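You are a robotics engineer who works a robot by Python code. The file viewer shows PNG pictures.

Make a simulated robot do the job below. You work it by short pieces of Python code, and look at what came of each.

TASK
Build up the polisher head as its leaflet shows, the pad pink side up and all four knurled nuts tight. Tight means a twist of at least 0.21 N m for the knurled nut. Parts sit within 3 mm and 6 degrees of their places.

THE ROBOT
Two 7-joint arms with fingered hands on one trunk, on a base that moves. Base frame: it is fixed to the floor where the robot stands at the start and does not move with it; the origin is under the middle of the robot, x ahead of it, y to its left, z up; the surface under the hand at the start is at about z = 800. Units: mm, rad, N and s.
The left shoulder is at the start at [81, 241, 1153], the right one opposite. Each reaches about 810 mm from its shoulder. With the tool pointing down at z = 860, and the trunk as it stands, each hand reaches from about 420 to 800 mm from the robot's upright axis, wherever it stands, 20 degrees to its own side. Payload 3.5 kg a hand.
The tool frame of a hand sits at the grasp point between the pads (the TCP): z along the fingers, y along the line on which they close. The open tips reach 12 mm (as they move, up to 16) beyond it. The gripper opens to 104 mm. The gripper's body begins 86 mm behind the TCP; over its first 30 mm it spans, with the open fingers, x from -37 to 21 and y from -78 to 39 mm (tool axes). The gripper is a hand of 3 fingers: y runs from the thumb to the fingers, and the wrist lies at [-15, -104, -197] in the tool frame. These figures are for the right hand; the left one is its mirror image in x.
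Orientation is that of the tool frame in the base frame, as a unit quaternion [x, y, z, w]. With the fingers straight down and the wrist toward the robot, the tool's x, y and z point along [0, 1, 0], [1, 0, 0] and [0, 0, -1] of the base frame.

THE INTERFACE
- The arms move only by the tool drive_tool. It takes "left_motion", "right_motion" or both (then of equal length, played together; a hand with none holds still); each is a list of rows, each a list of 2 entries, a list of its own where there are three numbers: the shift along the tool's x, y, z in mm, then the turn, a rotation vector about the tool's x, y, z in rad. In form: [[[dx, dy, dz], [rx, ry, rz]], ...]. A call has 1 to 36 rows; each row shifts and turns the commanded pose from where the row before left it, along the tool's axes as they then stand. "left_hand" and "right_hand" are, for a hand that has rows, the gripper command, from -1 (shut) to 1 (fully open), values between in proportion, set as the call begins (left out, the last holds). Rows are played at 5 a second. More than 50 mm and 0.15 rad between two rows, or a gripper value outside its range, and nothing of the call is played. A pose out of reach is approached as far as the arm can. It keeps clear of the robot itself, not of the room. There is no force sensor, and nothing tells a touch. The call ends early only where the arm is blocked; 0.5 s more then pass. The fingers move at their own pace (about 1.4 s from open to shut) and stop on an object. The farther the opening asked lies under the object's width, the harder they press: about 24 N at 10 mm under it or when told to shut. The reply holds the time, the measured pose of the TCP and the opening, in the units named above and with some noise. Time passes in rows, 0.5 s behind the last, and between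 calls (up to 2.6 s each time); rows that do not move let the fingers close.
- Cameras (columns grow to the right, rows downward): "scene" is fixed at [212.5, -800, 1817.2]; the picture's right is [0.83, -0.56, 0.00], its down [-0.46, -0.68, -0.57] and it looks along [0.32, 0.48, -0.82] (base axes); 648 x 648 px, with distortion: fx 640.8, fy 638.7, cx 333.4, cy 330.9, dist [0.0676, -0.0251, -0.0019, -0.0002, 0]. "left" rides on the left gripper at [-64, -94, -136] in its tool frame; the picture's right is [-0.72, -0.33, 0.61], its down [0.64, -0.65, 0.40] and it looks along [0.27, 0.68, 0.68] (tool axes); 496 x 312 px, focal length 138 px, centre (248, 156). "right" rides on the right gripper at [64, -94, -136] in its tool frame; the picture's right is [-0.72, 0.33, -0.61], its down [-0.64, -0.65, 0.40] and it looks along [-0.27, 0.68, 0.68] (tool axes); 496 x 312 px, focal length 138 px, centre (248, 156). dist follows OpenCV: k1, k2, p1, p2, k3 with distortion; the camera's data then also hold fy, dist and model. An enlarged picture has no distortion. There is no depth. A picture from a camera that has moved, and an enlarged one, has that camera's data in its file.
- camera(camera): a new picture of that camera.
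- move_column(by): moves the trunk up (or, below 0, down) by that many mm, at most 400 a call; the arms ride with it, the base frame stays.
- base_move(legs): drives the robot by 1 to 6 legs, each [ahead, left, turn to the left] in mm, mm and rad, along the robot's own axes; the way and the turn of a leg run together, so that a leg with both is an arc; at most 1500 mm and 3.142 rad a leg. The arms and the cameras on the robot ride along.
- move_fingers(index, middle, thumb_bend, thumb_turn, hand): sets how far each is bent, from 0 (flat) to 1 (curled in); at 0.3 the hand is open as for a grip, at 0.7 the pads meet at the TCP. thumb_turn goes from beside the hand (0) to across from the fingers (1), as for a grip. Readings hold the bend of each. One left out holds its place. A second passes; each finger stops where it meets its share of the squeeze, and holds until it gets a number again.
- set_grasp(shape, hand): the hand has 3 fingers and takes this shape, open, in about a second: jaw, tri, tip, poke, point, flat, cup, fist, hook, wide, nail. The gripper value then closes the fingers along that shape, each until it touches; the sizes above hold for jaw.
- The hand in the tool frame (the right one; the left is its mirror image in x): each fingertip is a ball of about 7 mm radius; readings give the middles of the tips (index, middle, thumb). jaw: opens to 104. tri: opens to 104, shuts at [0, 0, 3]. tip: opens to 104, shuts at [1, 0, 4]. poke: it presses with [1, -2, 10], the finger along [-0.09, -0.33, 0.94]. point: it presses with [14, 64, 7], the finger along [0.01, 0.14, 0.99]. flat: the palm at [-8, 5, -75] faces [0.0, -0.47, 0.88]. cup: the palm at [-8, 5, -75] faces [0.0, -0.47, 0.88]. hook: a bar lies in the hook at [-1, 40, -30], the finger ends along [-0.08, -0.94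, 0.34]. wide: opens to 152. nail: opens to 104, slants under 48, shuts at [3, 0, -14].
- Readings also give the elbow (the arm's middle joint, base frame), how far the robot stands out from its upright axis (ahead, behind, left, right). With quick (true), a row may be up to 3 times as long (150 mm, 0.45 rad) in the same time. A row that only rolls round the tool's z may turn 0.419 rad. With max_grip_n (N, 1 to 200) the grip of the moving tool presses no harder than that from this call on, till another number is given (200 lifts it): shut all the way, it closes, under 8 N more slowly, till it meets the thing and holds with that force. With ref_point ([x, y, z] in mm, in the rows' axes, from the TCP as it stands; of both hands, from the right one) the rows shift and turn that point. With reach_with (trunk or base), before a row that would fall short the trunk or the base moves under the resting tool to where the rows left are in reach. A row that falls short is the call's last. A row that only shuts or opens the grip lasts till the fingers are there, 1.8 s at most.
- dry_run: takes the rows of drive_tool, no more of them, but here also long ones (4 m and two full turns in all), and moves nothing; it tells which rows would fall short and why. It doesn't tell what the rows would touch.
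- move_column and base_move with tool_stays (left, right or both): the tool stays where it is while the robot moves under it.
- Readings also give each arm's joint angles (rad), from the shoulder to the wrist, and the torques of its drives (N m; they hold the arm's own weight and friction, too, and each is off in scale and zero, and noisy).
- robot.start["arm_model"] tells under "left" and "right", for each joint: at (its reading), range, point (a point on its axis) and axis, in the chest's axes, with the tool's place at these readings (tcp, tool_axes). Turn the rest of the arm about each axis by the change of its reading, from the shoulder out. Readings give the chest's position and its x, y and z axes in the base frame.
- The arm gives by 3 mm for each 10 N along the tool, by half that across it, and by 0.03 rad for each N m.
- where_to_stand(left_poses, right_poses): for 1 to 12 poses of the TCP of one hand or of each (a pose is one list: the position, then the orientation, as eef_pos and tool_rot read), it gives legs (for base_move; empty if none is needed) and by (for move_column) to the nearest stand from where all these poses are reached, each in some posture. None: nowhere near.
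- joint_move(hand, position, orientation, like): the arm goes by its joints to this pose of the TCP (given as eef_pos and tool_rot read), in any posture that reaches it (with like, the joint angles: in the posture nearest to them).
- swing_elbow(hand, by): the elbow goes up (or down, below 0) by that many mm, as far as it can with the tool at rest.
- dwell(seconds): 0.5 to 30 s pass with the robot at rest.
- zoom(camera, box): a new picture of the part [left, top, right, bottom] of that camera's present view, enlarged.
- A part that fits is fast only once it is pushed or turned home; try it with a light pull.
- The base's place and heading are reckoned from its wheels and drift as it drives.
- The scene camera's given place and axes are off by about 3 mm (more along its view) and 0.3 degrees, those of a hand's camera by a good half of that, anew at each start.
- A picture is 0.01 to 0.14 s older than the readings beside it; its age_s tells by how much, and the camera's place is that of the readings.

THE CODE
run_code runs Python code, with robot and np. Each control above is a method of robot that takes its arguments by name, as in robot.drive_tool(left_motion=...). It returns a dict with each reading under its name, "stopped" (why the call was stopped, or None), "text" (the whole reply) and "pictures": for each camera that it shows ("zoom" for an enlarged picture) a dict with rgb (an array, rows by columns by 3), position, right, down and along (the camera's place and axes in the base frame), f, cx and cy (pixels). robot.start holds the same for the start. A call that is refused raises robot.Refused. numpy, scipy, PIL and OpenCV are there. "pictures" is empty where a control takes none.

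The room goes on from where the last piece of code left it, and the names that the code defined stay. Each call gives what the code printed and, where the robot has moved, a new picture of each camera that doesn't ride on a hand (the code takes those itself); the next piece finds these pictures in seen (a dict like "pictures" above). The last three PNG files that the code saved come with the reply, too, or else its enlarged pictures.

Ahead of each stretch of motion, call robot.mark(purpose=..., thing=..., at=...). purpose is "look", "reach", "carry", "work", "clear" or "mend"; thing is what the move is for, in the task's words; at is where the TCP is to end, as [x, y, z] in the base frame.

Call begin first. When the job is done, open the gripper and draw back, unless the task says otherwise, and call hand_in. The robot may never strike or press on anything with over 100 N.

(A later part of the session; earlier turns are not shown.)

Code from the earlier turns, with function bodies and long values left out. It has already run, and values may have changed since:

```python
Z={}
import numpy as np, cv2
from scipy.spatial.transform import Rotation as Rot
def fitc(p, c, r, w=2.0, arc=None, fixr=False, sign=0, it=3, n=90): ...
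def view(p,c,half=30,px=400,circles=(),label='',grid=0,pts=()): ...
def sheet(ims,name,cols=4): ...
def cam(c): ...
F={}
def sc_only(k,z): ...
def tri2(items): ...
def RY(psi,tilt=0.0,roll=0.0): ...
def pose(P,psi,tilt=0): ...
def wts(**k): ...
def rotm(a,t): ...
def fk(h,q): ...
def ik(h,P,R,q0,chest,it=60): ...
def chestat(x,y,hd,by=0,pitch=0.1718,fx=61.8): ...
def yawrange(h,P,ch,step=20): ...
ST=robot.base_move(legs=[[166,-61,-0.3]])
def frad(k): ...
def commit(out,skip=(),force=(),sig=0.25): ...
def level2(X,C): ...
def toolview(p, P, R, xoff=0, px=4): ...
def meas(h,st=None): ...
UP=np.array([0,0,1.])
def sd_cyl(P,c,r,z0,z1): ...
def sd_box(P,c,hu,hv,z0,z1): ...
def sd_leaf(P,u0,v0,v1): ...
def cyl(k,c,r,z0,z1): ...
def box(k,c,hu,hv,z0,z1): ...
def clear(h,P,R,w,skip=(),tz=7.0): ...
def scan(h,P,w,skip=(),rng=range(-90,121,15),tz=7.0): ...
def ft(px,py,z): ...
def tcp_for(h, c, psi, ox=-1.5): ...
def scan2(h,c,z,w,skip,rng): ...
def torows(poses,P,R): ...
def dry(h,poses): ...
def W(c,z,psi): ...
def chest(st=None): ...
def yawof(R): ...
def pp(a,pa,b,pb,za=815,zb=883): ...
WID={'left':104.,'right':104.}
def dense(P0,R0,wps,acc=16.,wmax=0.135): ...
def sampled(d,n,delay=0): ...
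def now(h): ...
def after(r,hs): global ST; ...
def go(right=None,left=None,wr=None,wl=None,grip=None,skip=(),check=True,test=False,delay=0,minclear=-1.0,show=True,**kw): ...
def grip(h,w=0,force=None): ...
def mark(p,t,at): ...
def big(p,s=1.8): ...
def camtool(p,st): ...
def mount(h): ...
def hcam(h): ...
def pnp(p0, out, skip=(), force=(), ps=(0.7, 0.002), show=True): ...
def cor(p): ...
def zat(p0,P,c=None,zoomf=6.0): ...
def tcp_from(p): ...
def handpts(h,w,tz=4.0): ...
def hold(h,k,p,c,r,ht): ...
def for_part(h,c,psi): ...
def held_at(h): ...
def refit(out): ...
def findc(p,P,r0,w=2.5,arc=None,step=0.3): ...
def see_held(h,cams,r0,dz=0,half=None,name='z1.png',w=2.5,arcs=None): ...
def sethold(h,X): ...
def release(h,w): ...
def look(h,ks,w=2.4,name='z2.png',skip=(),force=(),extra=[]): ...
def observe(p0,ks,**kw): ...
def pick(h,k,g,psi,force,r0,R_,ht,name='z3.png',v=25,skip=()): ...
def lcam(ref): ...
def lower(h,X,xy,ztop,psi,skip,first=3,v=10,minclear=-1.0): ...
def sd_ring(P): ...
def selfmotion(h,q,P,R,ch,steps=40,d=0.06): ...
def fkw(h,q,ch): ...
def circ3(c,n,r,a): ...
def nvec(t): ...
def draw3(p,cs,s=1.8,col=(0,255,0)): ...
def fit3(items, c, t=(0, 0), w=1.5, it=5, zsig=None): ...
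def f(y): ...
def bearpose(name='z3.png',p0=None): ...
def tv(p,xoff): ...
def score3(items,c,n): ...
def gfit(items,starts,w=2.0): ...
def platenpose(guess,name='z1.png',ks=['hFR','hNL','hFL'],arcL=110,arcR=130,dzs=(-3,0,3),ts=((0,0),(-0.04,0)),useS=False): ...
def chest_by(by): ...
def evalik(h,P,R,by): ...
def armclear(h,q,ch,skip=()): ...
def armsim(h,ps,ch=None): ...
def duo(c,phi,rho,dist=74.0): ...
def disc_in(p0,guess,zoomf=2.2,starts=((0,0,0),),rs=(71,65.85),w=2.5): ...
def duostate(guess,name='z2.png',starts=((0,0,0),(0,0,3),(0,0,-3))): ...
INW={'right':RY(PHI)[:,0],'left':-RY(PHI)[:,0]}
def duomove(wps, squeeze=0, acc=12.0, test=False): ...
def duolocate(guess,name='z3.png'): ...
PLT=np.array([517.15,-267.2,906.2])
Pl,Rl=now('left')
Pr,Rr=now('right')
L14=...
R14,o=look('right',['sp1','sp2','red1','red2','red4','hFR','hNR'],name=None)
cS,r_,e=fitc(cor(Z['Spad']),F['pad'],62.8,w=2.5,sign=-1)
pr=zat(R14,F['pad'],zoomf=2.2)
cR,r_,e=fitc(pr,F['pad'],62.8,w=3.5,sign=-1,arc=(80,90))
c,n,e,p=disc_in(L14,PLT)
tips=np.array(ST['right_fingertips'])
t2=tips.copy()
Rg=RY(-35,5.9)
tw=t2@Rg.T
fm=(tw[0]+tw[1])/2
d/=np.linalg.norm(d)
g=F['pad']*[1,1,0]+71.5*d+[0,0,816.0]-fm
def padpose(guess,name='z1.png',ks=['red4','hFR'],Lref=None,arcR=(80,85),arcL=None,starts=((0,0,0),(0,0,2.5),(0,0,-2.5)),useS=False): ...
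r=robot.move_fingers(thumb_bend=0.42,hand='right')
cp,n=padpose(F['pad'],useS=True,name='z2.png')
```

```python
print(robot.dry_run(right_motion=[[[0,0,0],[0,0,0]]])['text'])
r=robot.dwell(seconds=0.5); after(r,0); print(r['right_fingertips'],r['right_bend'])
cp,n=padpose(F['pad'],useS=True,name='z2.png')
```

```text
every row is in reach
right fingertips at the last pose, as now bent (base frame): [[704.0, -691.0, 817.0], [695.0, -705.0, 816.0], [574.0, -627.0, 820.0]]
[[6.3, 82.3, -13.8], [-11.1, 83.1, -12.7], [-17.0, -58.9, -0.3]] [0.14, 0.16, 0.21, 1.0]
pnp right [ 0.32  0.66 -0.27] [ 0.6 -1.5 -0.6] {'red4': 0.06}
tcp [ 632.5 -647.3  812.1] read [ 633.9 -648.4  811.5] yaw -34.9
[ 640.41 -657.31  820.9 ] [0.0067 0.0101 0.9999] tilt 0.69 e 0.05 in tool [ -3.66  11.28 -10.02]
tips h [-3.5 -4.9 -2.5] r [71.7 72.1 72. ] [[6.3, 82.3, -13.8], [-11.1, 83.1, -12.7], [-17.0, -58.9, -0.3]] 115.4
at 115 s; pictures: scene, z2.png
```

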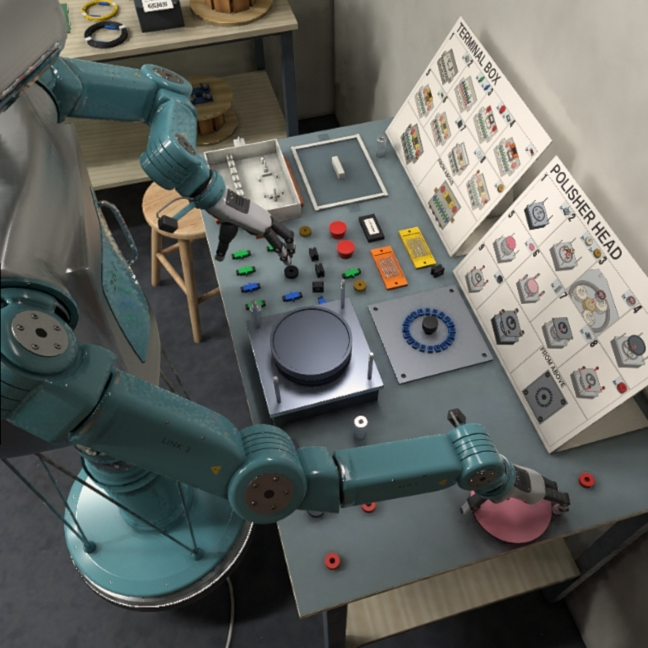

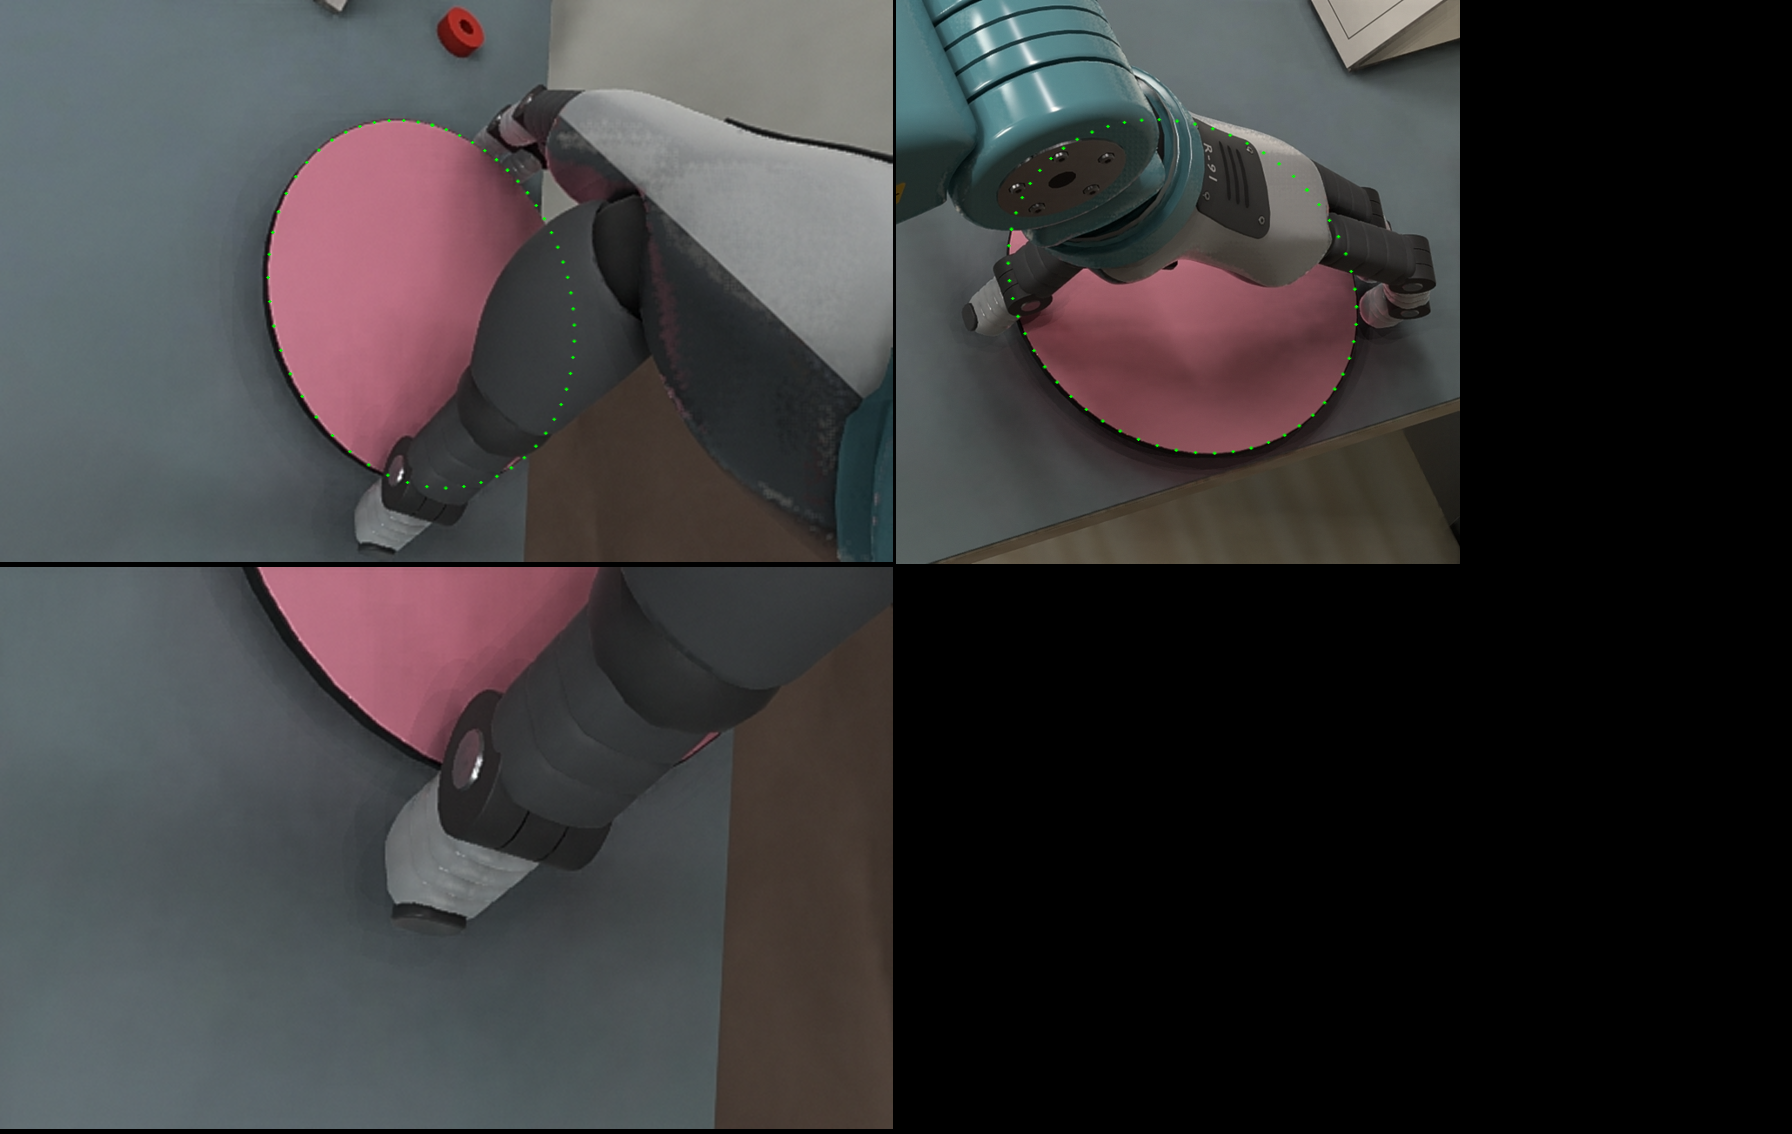

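```python
for i in range(2):
    r=robot.dwell(seconds=0.8); after(r,0); print(r['right_fingertips'],r['right_bend'])
cp,n=padpose(F['pad'],useS=True,name='z2.png')
```

```text
[[6.3, 82.3, -13.8], [-11.1, 83.1, -12.7], [-16.0, -60.2, -1.0]] [0.14, 0.16, 0.22, 1.0]
[[6.3, 82.3, -13.8], [-11.1, 83.1, -12.7], [-16.9, -60.9, -2.0]] [0.14, 0.16, 0.17, 1.0]
pnp right [ 0.31  0.64 -0.26] [ 0.6 -1.4 -0.6] {'red4': 0.06}
tcp [ 632.6 -647.3  812. ] read [ 634.  -648.5  811.4] yaw -34.9
[ 640.5  -657.33  820.83] [0.0066 0.0092 0.9999] tilt 0.65 e 0.05 in tool [ -3.69  11.22 -10.04]
tips h [-3.5 -4.9 -0.7] r [71.8 72.1 73.8] [[6.3, 82.3, -13.8], [-11.1, 83.1, -12.7], [-16.9, -60.9, -2.0]] 117.1
at 117 s; pictures: scene, z2.png
```

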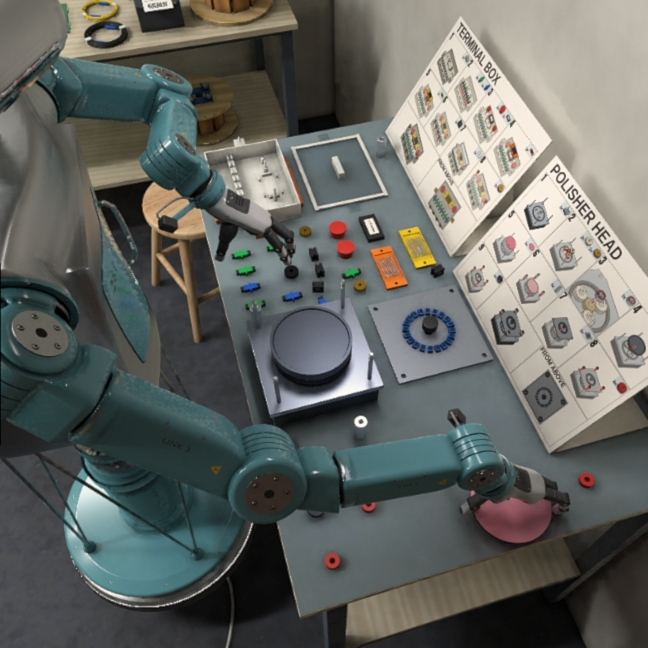

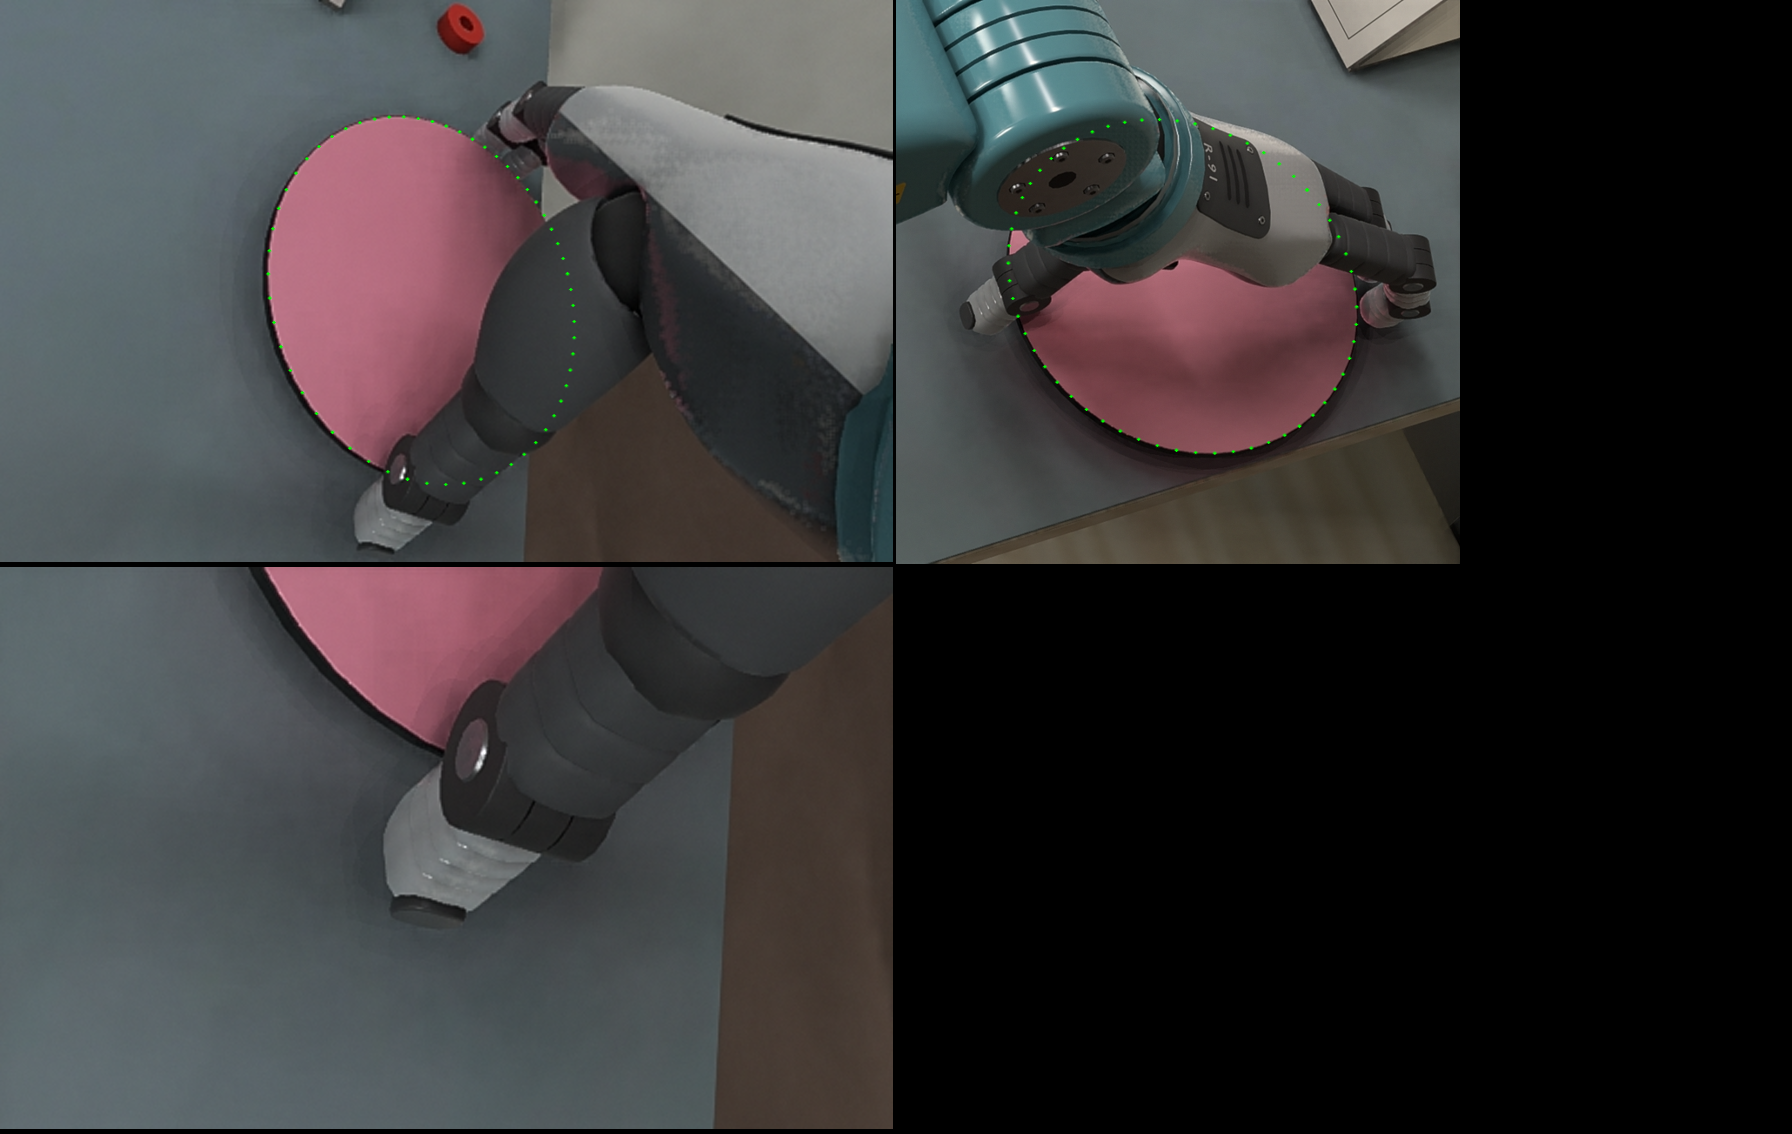

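```python
P,R=now('right'); mark('carry','pad',P+[0,0,10])
go(right=[(P+[0,0,10],R,4)],check=False)
cp,n=padpose(F['pad']+[0,0,5],useS=True,name='z2.png',starts=((0,0,-5),(0,0,-2),(0,0,1),(0,0,4),(0,0,6)))
```

```text
right at [ 632.2 -648.5  821.5] err [-0.4 -1.2 -0.5] [ 0.03 -0.08 -0.17] w 130.7 stopped None
pnp right [ 0.23  0.29 -0.02] [ 0.6 -0.6 -0.2] {'red4': 0.03}
tcp [ 632.2 -647.2  822.3] read [ 632.2 -648.5  821.5] yaw -34.9
[ 640.6  -657.23  820.31] [0.0049 0.0169 0.9998] tilt 1.01 e 0.05 in tool [-3.48 12.77  0.69]
tips h [7.1 5.6 9.4] r [71.3 71.8 74.6] [[6.3, 82.3, -13.8], [-11.1, 83.1, -12.7], [-14.3, -61.6, -0.9]] 118.2
at 118 s; pictures: scene, z2.png
```

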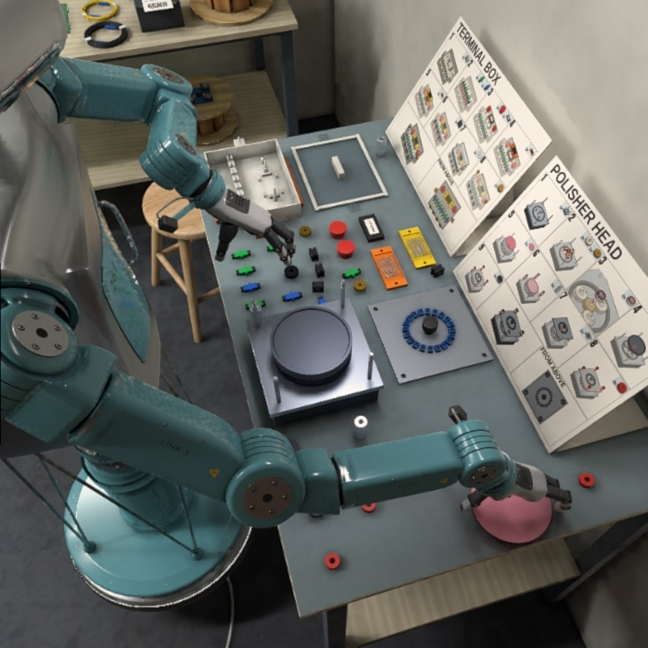

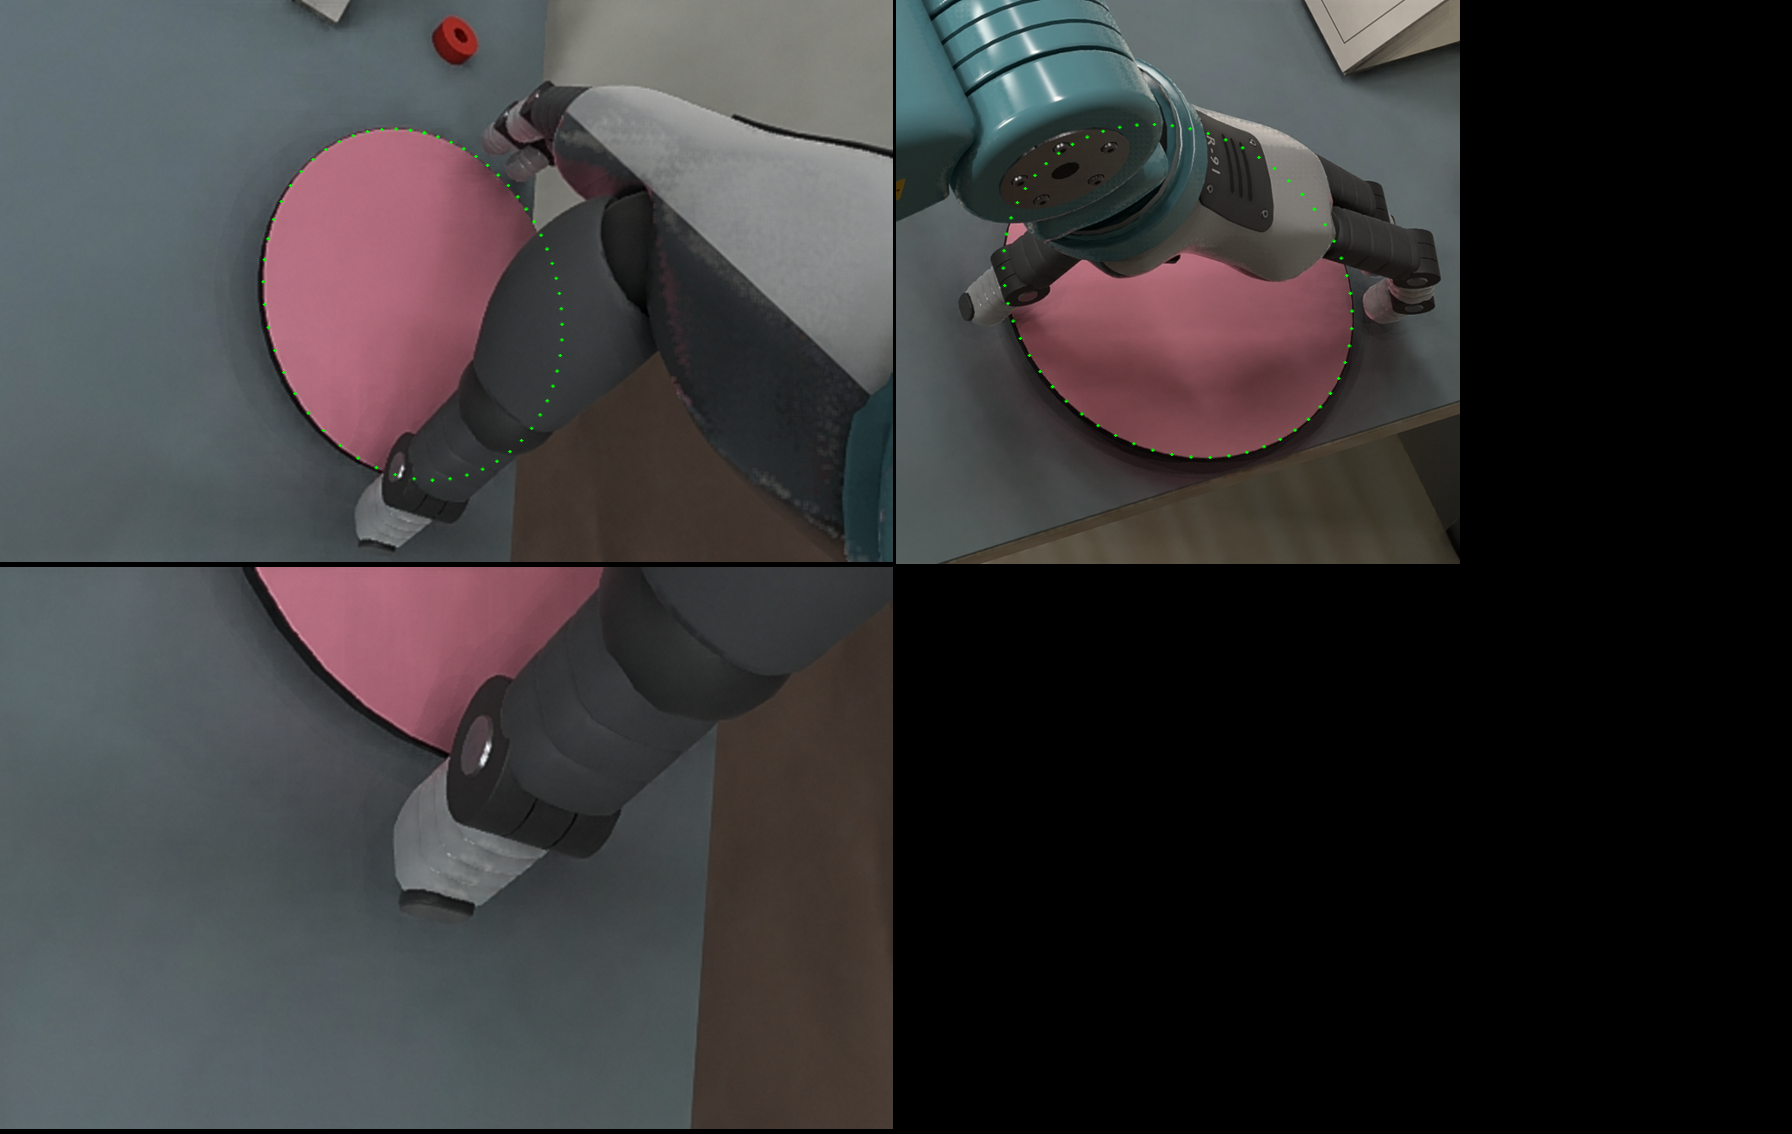

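```python
mark('mend','pad',now('right')[0])
r=robot.move_fingers(index=0.03,middle=0.0,thumb_bend=0.16,hand='right'); after(r,0); print(r['right_fingertips'],r['right_bend'])
r=robot.dwell(seconds=0.5); after(r,0); print(r['right_fingertips'],r['right_bend'])
R_,o=look('right',['red4','hFR'],name=None); P,R=now('right'); c=zat(lcam(L14),P+R@[0,10,-30],zoomf=5)
sheet([toolview(c,P,R,0,px=5)[600:1300,300:1400],big(c)],'z1.png',1)
```

```text
[[10.5, 91.3, -18.9], [-10.2, 79.3, -5.1], [-17.9, -68.3, -4.9]] [0.05, 0.18, 0.2, 1.0]
[[10.7, 93.7, -21.1], [-10.7, 85.8, -9.4], [-18.2, -67.6, -5.1]] [0.04, 0.14, 0.24, 1.0]
pnp right [0.26 0.25 0.06] [ 0.7 -0.4 -0.2] {'red4': 0.03}
tcp [ 632.3 -647.1  822.3] read [ 632.2 -648.4  821.4] yaw -34.9
at 120 s; pictures: scene, z1.png
```

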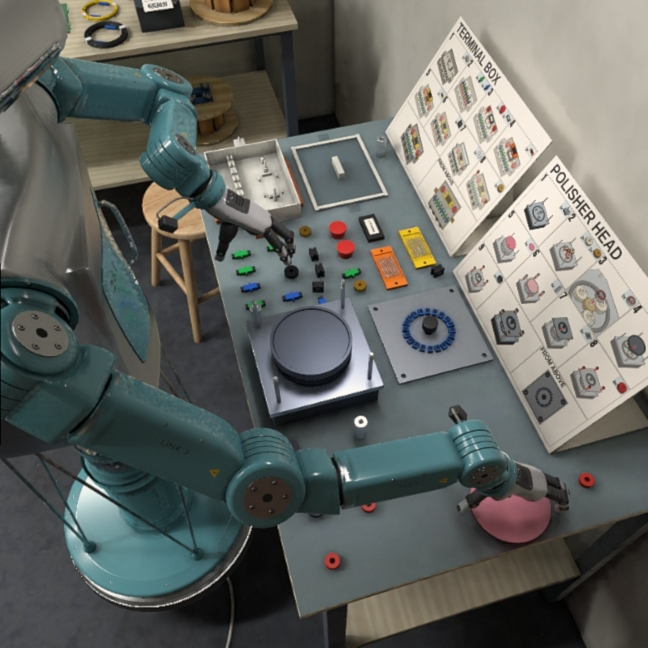

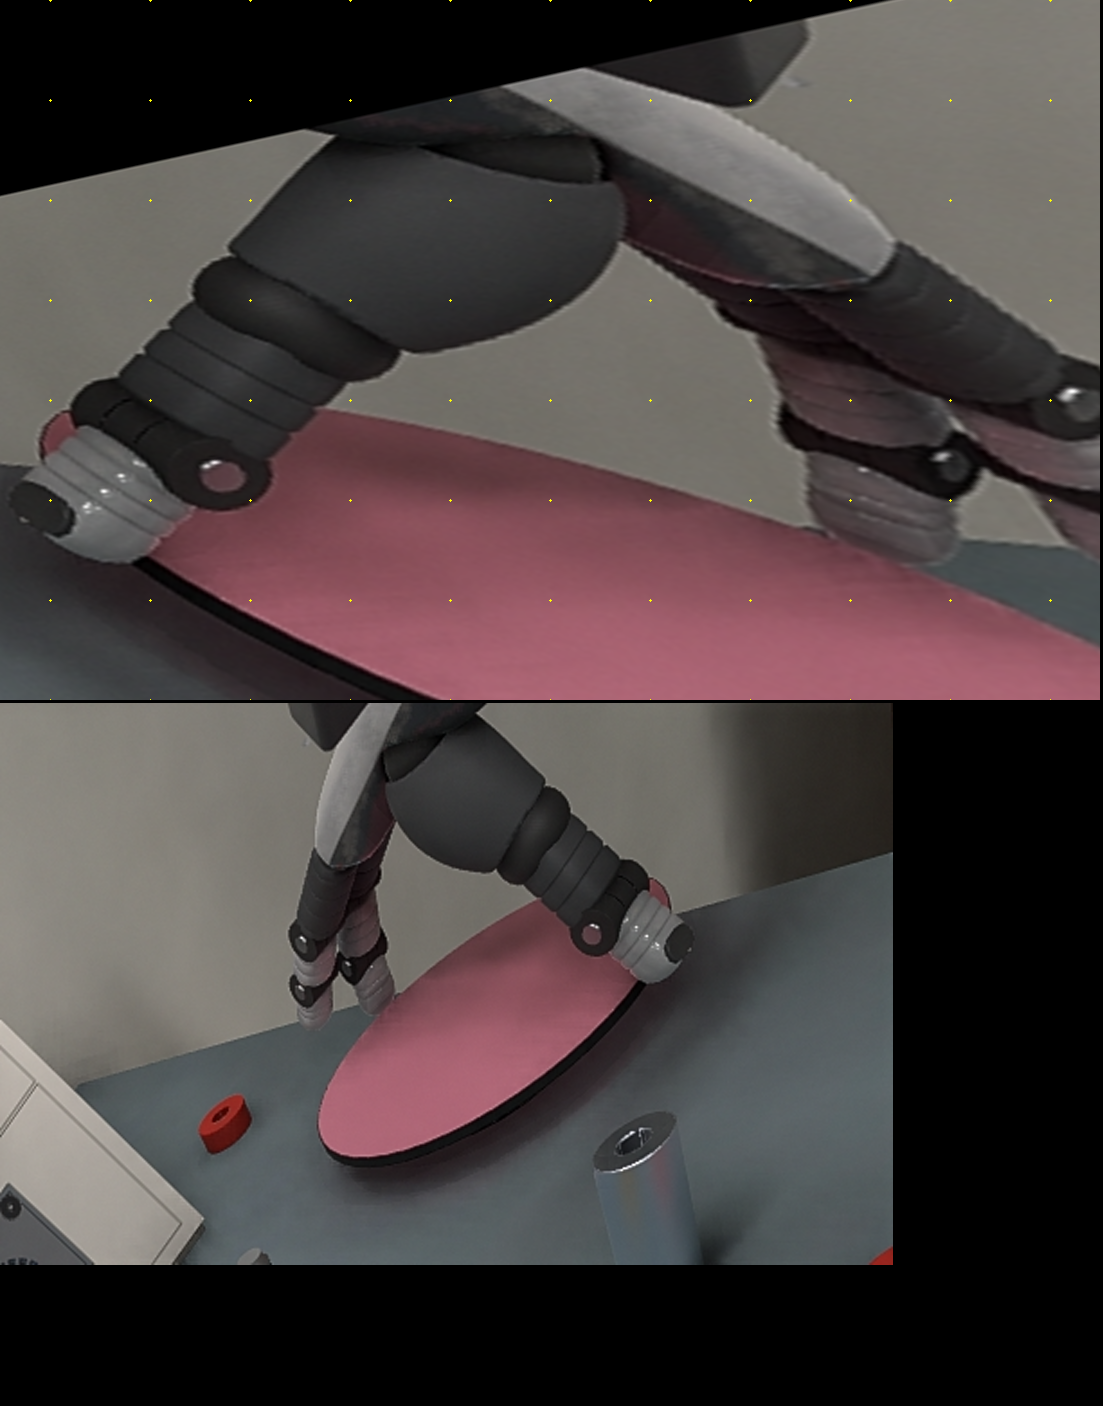

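```python
F['pad']=np.array([640.8,-657.0,819.55]); t2=np.array([[8.5,79,-9],[-10.8,79.3,-6],[-17.5,-64,-3.]])
Rg=RY(-35,2.6); tw=t2@Rg.T; fm=(tw[0]+tw[1])/2; d=(fm-tw[2])*[1,1,0]; d/=np.linalg.norm(d)
g=F['pad']*[1,1,0]+71.8*d+[0,0,815.3]-fm; print(g,(g+tw).round(1),np.linalg.norm((g+tw-F['pad'])[:,:2],axis=1))
mark('mend','pad',g); P,R=now('right')
go(right=[(np.array([g[0],g[1],P[2]-2]),Rg,6,2),(g,Rg,6)],check=False,grip=12); print(ST['right_fingertips'])
r=robot.move_fingers(index=0.4,middle=0.4,thumb_bend=0.4,hand='right'); after(r,0); print(r['right_fingertips'],r['right_bend'])
for i in range(2):
    r=robot.dwell(seconds=0.6); after(r,0); print(r['right_fingertips'],r['right_bend'])
cp,n=padpose(F['pad'],useS=True,name='z2.png')
```

```text
[ 639.51879247 -644.7563533   811.39820124] [[ 709.4 -683.3  816.8]
 [ 698.4 -699.2  813.8]
 [ 577.2 -622.5  817.3]] [73.44309328 71.43423852 72.33709315]
right at [ 639.7 -647.1  811. ] err [ 0.2 -2.3 -0.4] [ 0.01 -0.05 -0.33] w 151.3 stopped None
[[10.4, 95.6, -22.9], [-10.0, 97.3, -12.1], [-18.2, -67.6, -5.1]]
[[8.2, 75.1, -5.3], [-12.0, 72.1, 2.0], [-18.2, -66.4, -4.1]] [0.19, 0.22, 0.12, 1.0]
[[8.4, 74.6, -4.7], [-10.9, 72.0, 1.7], [-19.2, -66.6, -5.0]] [0.2, 0.23, 0.14, 1.0]
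[[8.4, 74.6, -4.7], [-11.4, 71.0, 2.6], [-19.2, -66.6, -5.0]] [0.2, 0.23, 0.14, 1.0]
pnp right [ 0.17  0.34 -0.15] [ 0.3 -0.8 -0.3] {'red4': 0.03}
tcp [ 640.  -645.7  812.1] read [ 640.4 -646.1  811.6] yaw -35.4
[ 639.14 -654.98  820.78] [1.830e-02 9.000e-04 9.998e-01] tilt 1.05 e 0.05 in tool [-8.11  4.3  -8.84]
tips h [ -6.  -13.4  -1.9] r [72.1 66.4 71.8] [[8.4, 74.6, -4.7], [-11.4, 71.0, 2.6], [-19.2, -66.6, -5.0]] 124.2
at 124 s; pictures: scene, z2.png
```

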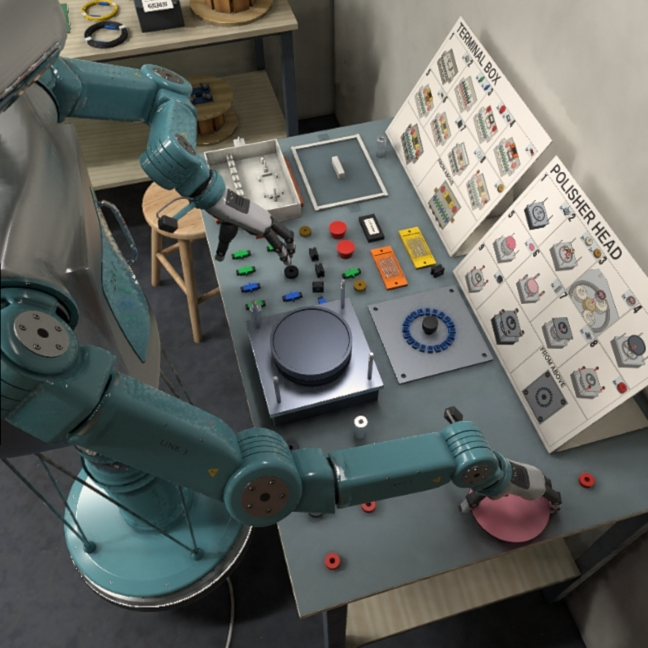

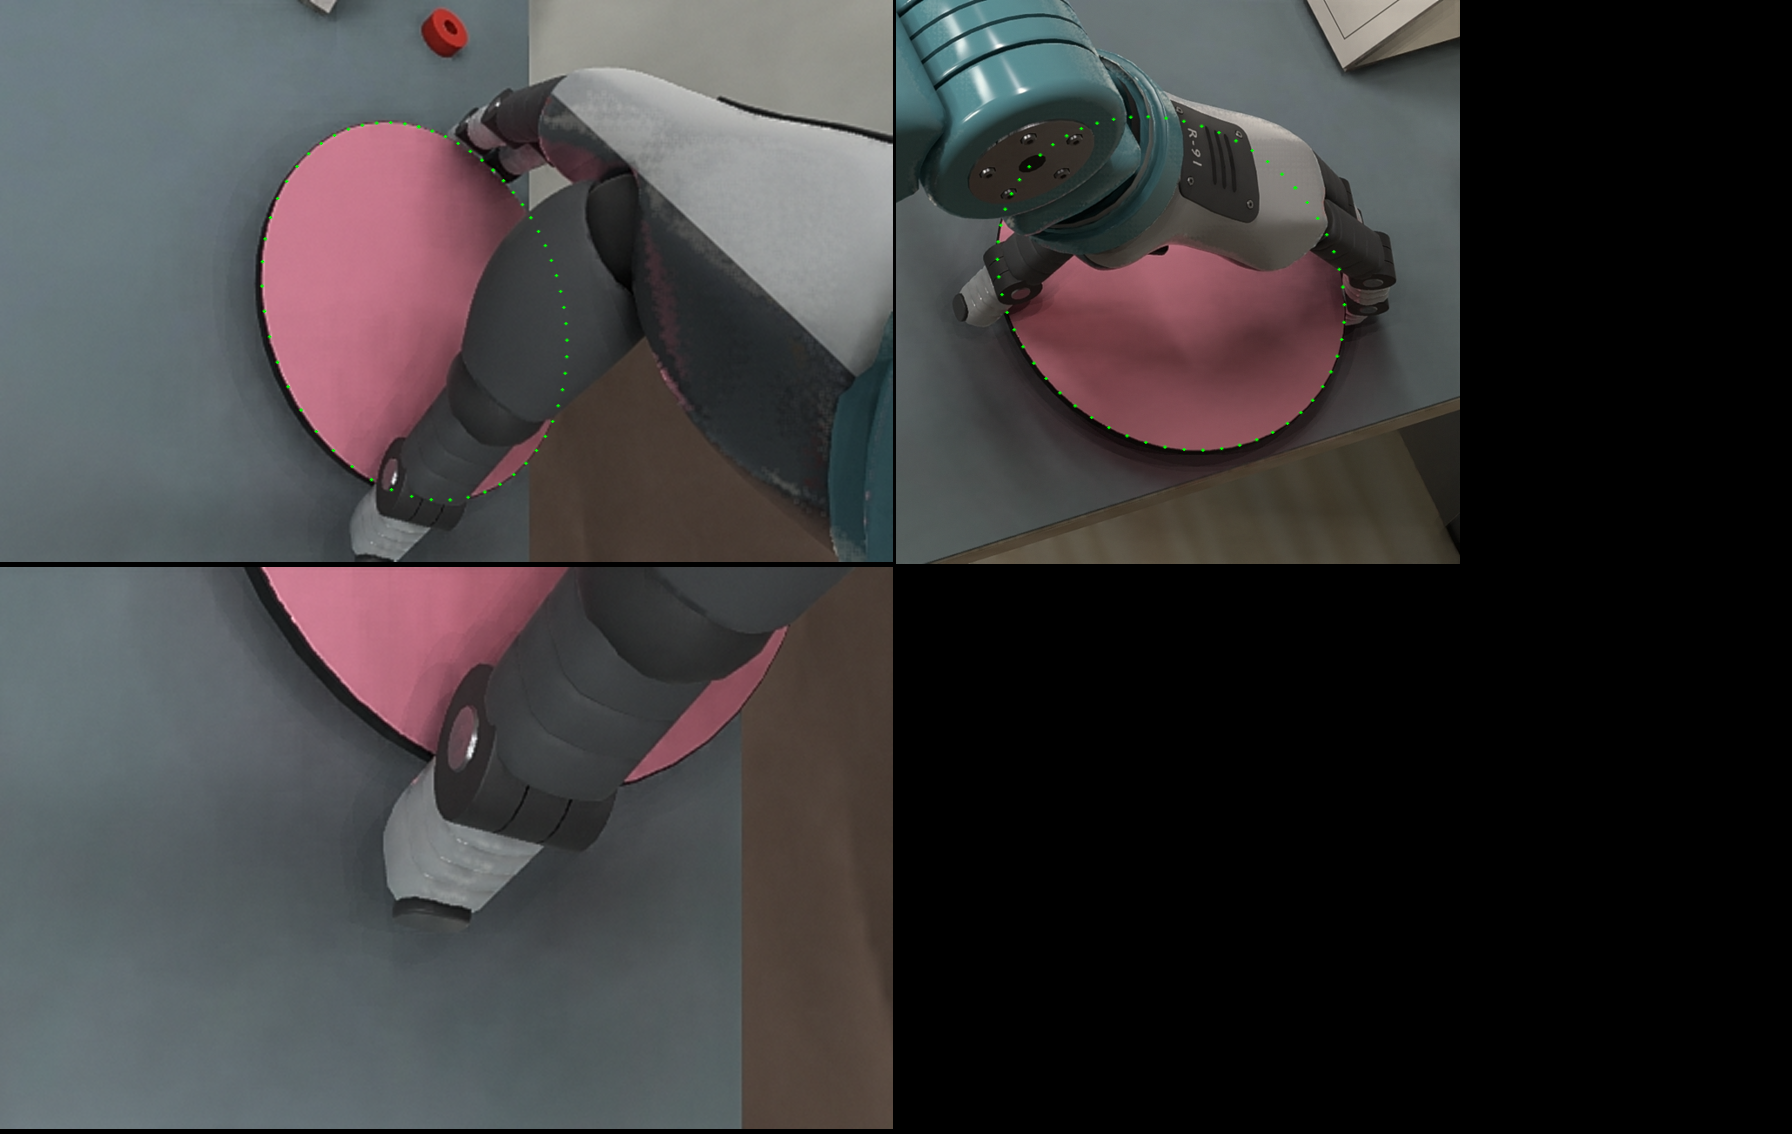

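```python
P,R=now('right'); mark('carry','pad',P+[0,0,12])
go(right=[(P+[0,0,12],R,4)],check=False)
cp,n=padpose(cp+[0,0,8],useS=True,name='z2.png',starts=((0,0,-8),(0,0,-5),(0,0,-2),(0,0,1),(0,0,4)))
```

```text
right at [ 640.9 -645.6  823.6] err [ 0.9  0.1 -0.5] [0.19 0.12 0.06] w 127.4 stopped None
pnp right [ 0.13  0.44 -0.29] [ 0.1 -1.2 -0.4] {'red4': 0.04}
tcp [ 641.1 -645.5  823.1] read [ 640.9 -645.6  823.6] yaw -35.3
[ 639.31 -653.76  831.91] [ 3.840e-02 -7.000e-04  9.993e-01] tilt 2.20 e 0.04 in tool [-7.81  2.91 -8.95]
tips h [ -6.1 -12.7  -2.8] r [72.2 68.  70.8] [[8.4, 73.3, -3.5], [-11.4, 71.0, 2.6], [-18.4, -67.1, -5.3]] 125.2
at 125 s; pictures: scene, z2.png
```

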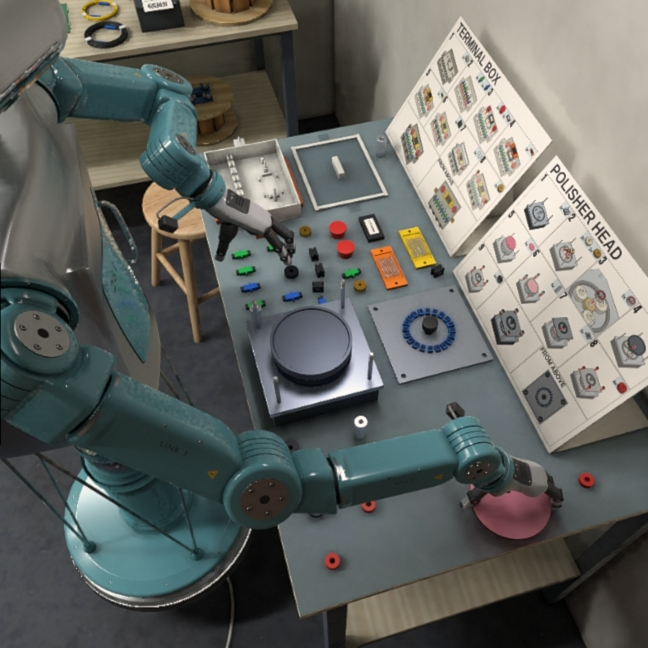

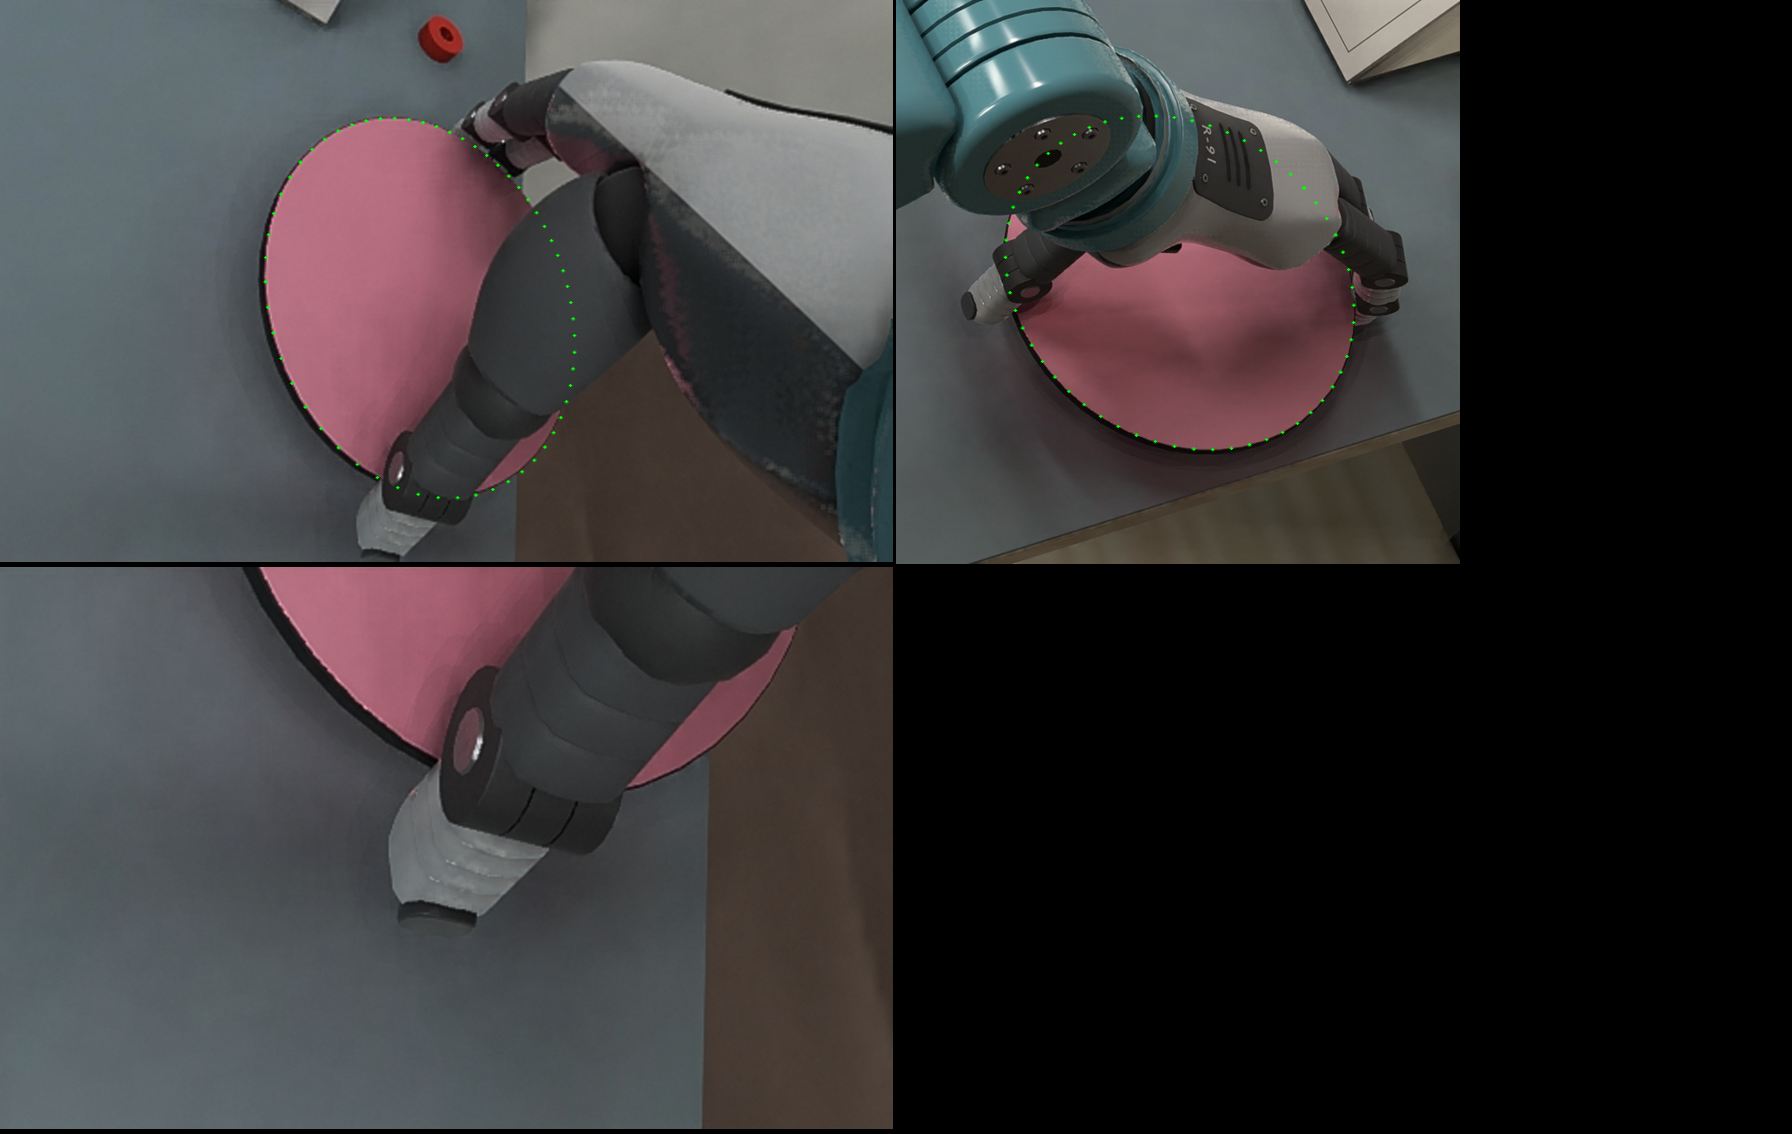

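```python
P,R=now('right'); cT=R.T@(cp-P); nT=R.T@n; print(cT,nT)
def orient_for(nT,psi,want):
    R0=RY(psi); a=R0@nT; ax=np.cross(a,want); s=np.linalg.norm(ax); return Rot.from_rotvec(ax/s*np.arcsin(s)).as_matrix()@R0
psi=-20; yv=RY(psi)[:,1]; want=np.array([0,0,1.])-np.tan(np.radians(3))*yv; want/=np.linalg.norm(want)
Rp=orient_for(nT,psi,want); Tp=np.array([PLT[0],PLT[1],932.])-Rp@cT
print(Tp,(Tp+np.array(ST['right_fingertips'])@Rp.T).round(1))
mark('carry','pad',Tp)
go(right=[(P+[-10,15,110],R,36,60),(np.array([560,-480,975.]),orient_for(nT,-26,UP),40,60),(Tp*[1,1,0]+[0,0,975],Rp,40,30),(Tp,Rp,22)],check=False)
KS=['FL','FR','NL','NR','nut4','sp3','sp1','nut1','red1','hFL','hNL','hFR','hNR']
cp,n=padpose(np.array([PLT[0],PLT[1],932.]),ks=KS,Lref=L14,arcR=(100,85),arcL=(100,90),name='z2.png',starts=((0,0,0),(0,0,-3),(3,0,0),(-3,0,0),(0,3,0),(0,-3,0))); print('off',cp-PLT)
```

```text
[-7.80550035  2.90745135 -8.94998445] [ 0.0235871  -0.0152627  -0.99960527]
[ 517.45946127 -258.78641179  923.13449957] [[ 589.  -275.9  929.5]
 [ 580.4 -293.7  922.9]
 [ 447.9 -253.2  925.5]]
right at [ 516.5 -260.5  919.3] err [-1.  -1.7 -3.8] [-0.43  0.3  -0.12] w 126.6 stopped None
pnp right [-0.49 -0.65 -0.  ] [ 0.  -0.2 -1.1] {'FL': 0.02, 'NL': 0.07, 'NR': 0.03, 'nut4': 0.06, 'red1': 0.08, 'hFL': 0.1, 'hFR': 0.16}
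tcp [ 516.6 -259.5  920.7] read [ 516.5 -260.5  919.3] yaw -20.1
[ 516.76 -267.72  927.24] [-0.0442  0.0825  0.9956] tilt 5.37 e 0.04 in tool [-7.54  3.16 -6.52]
tips h [ -4.2 -11.9   0.5] r [69.9 66.9 71.1] [[6.6, 71.7, -3.8], [-11.1, 70.4, 2.6], [-18.4, -67.1, -5.3]] 129.0
off [-0.39173024 -0.52116317 21.03572164]
at 129 s; pictures: scene, z2.png
```

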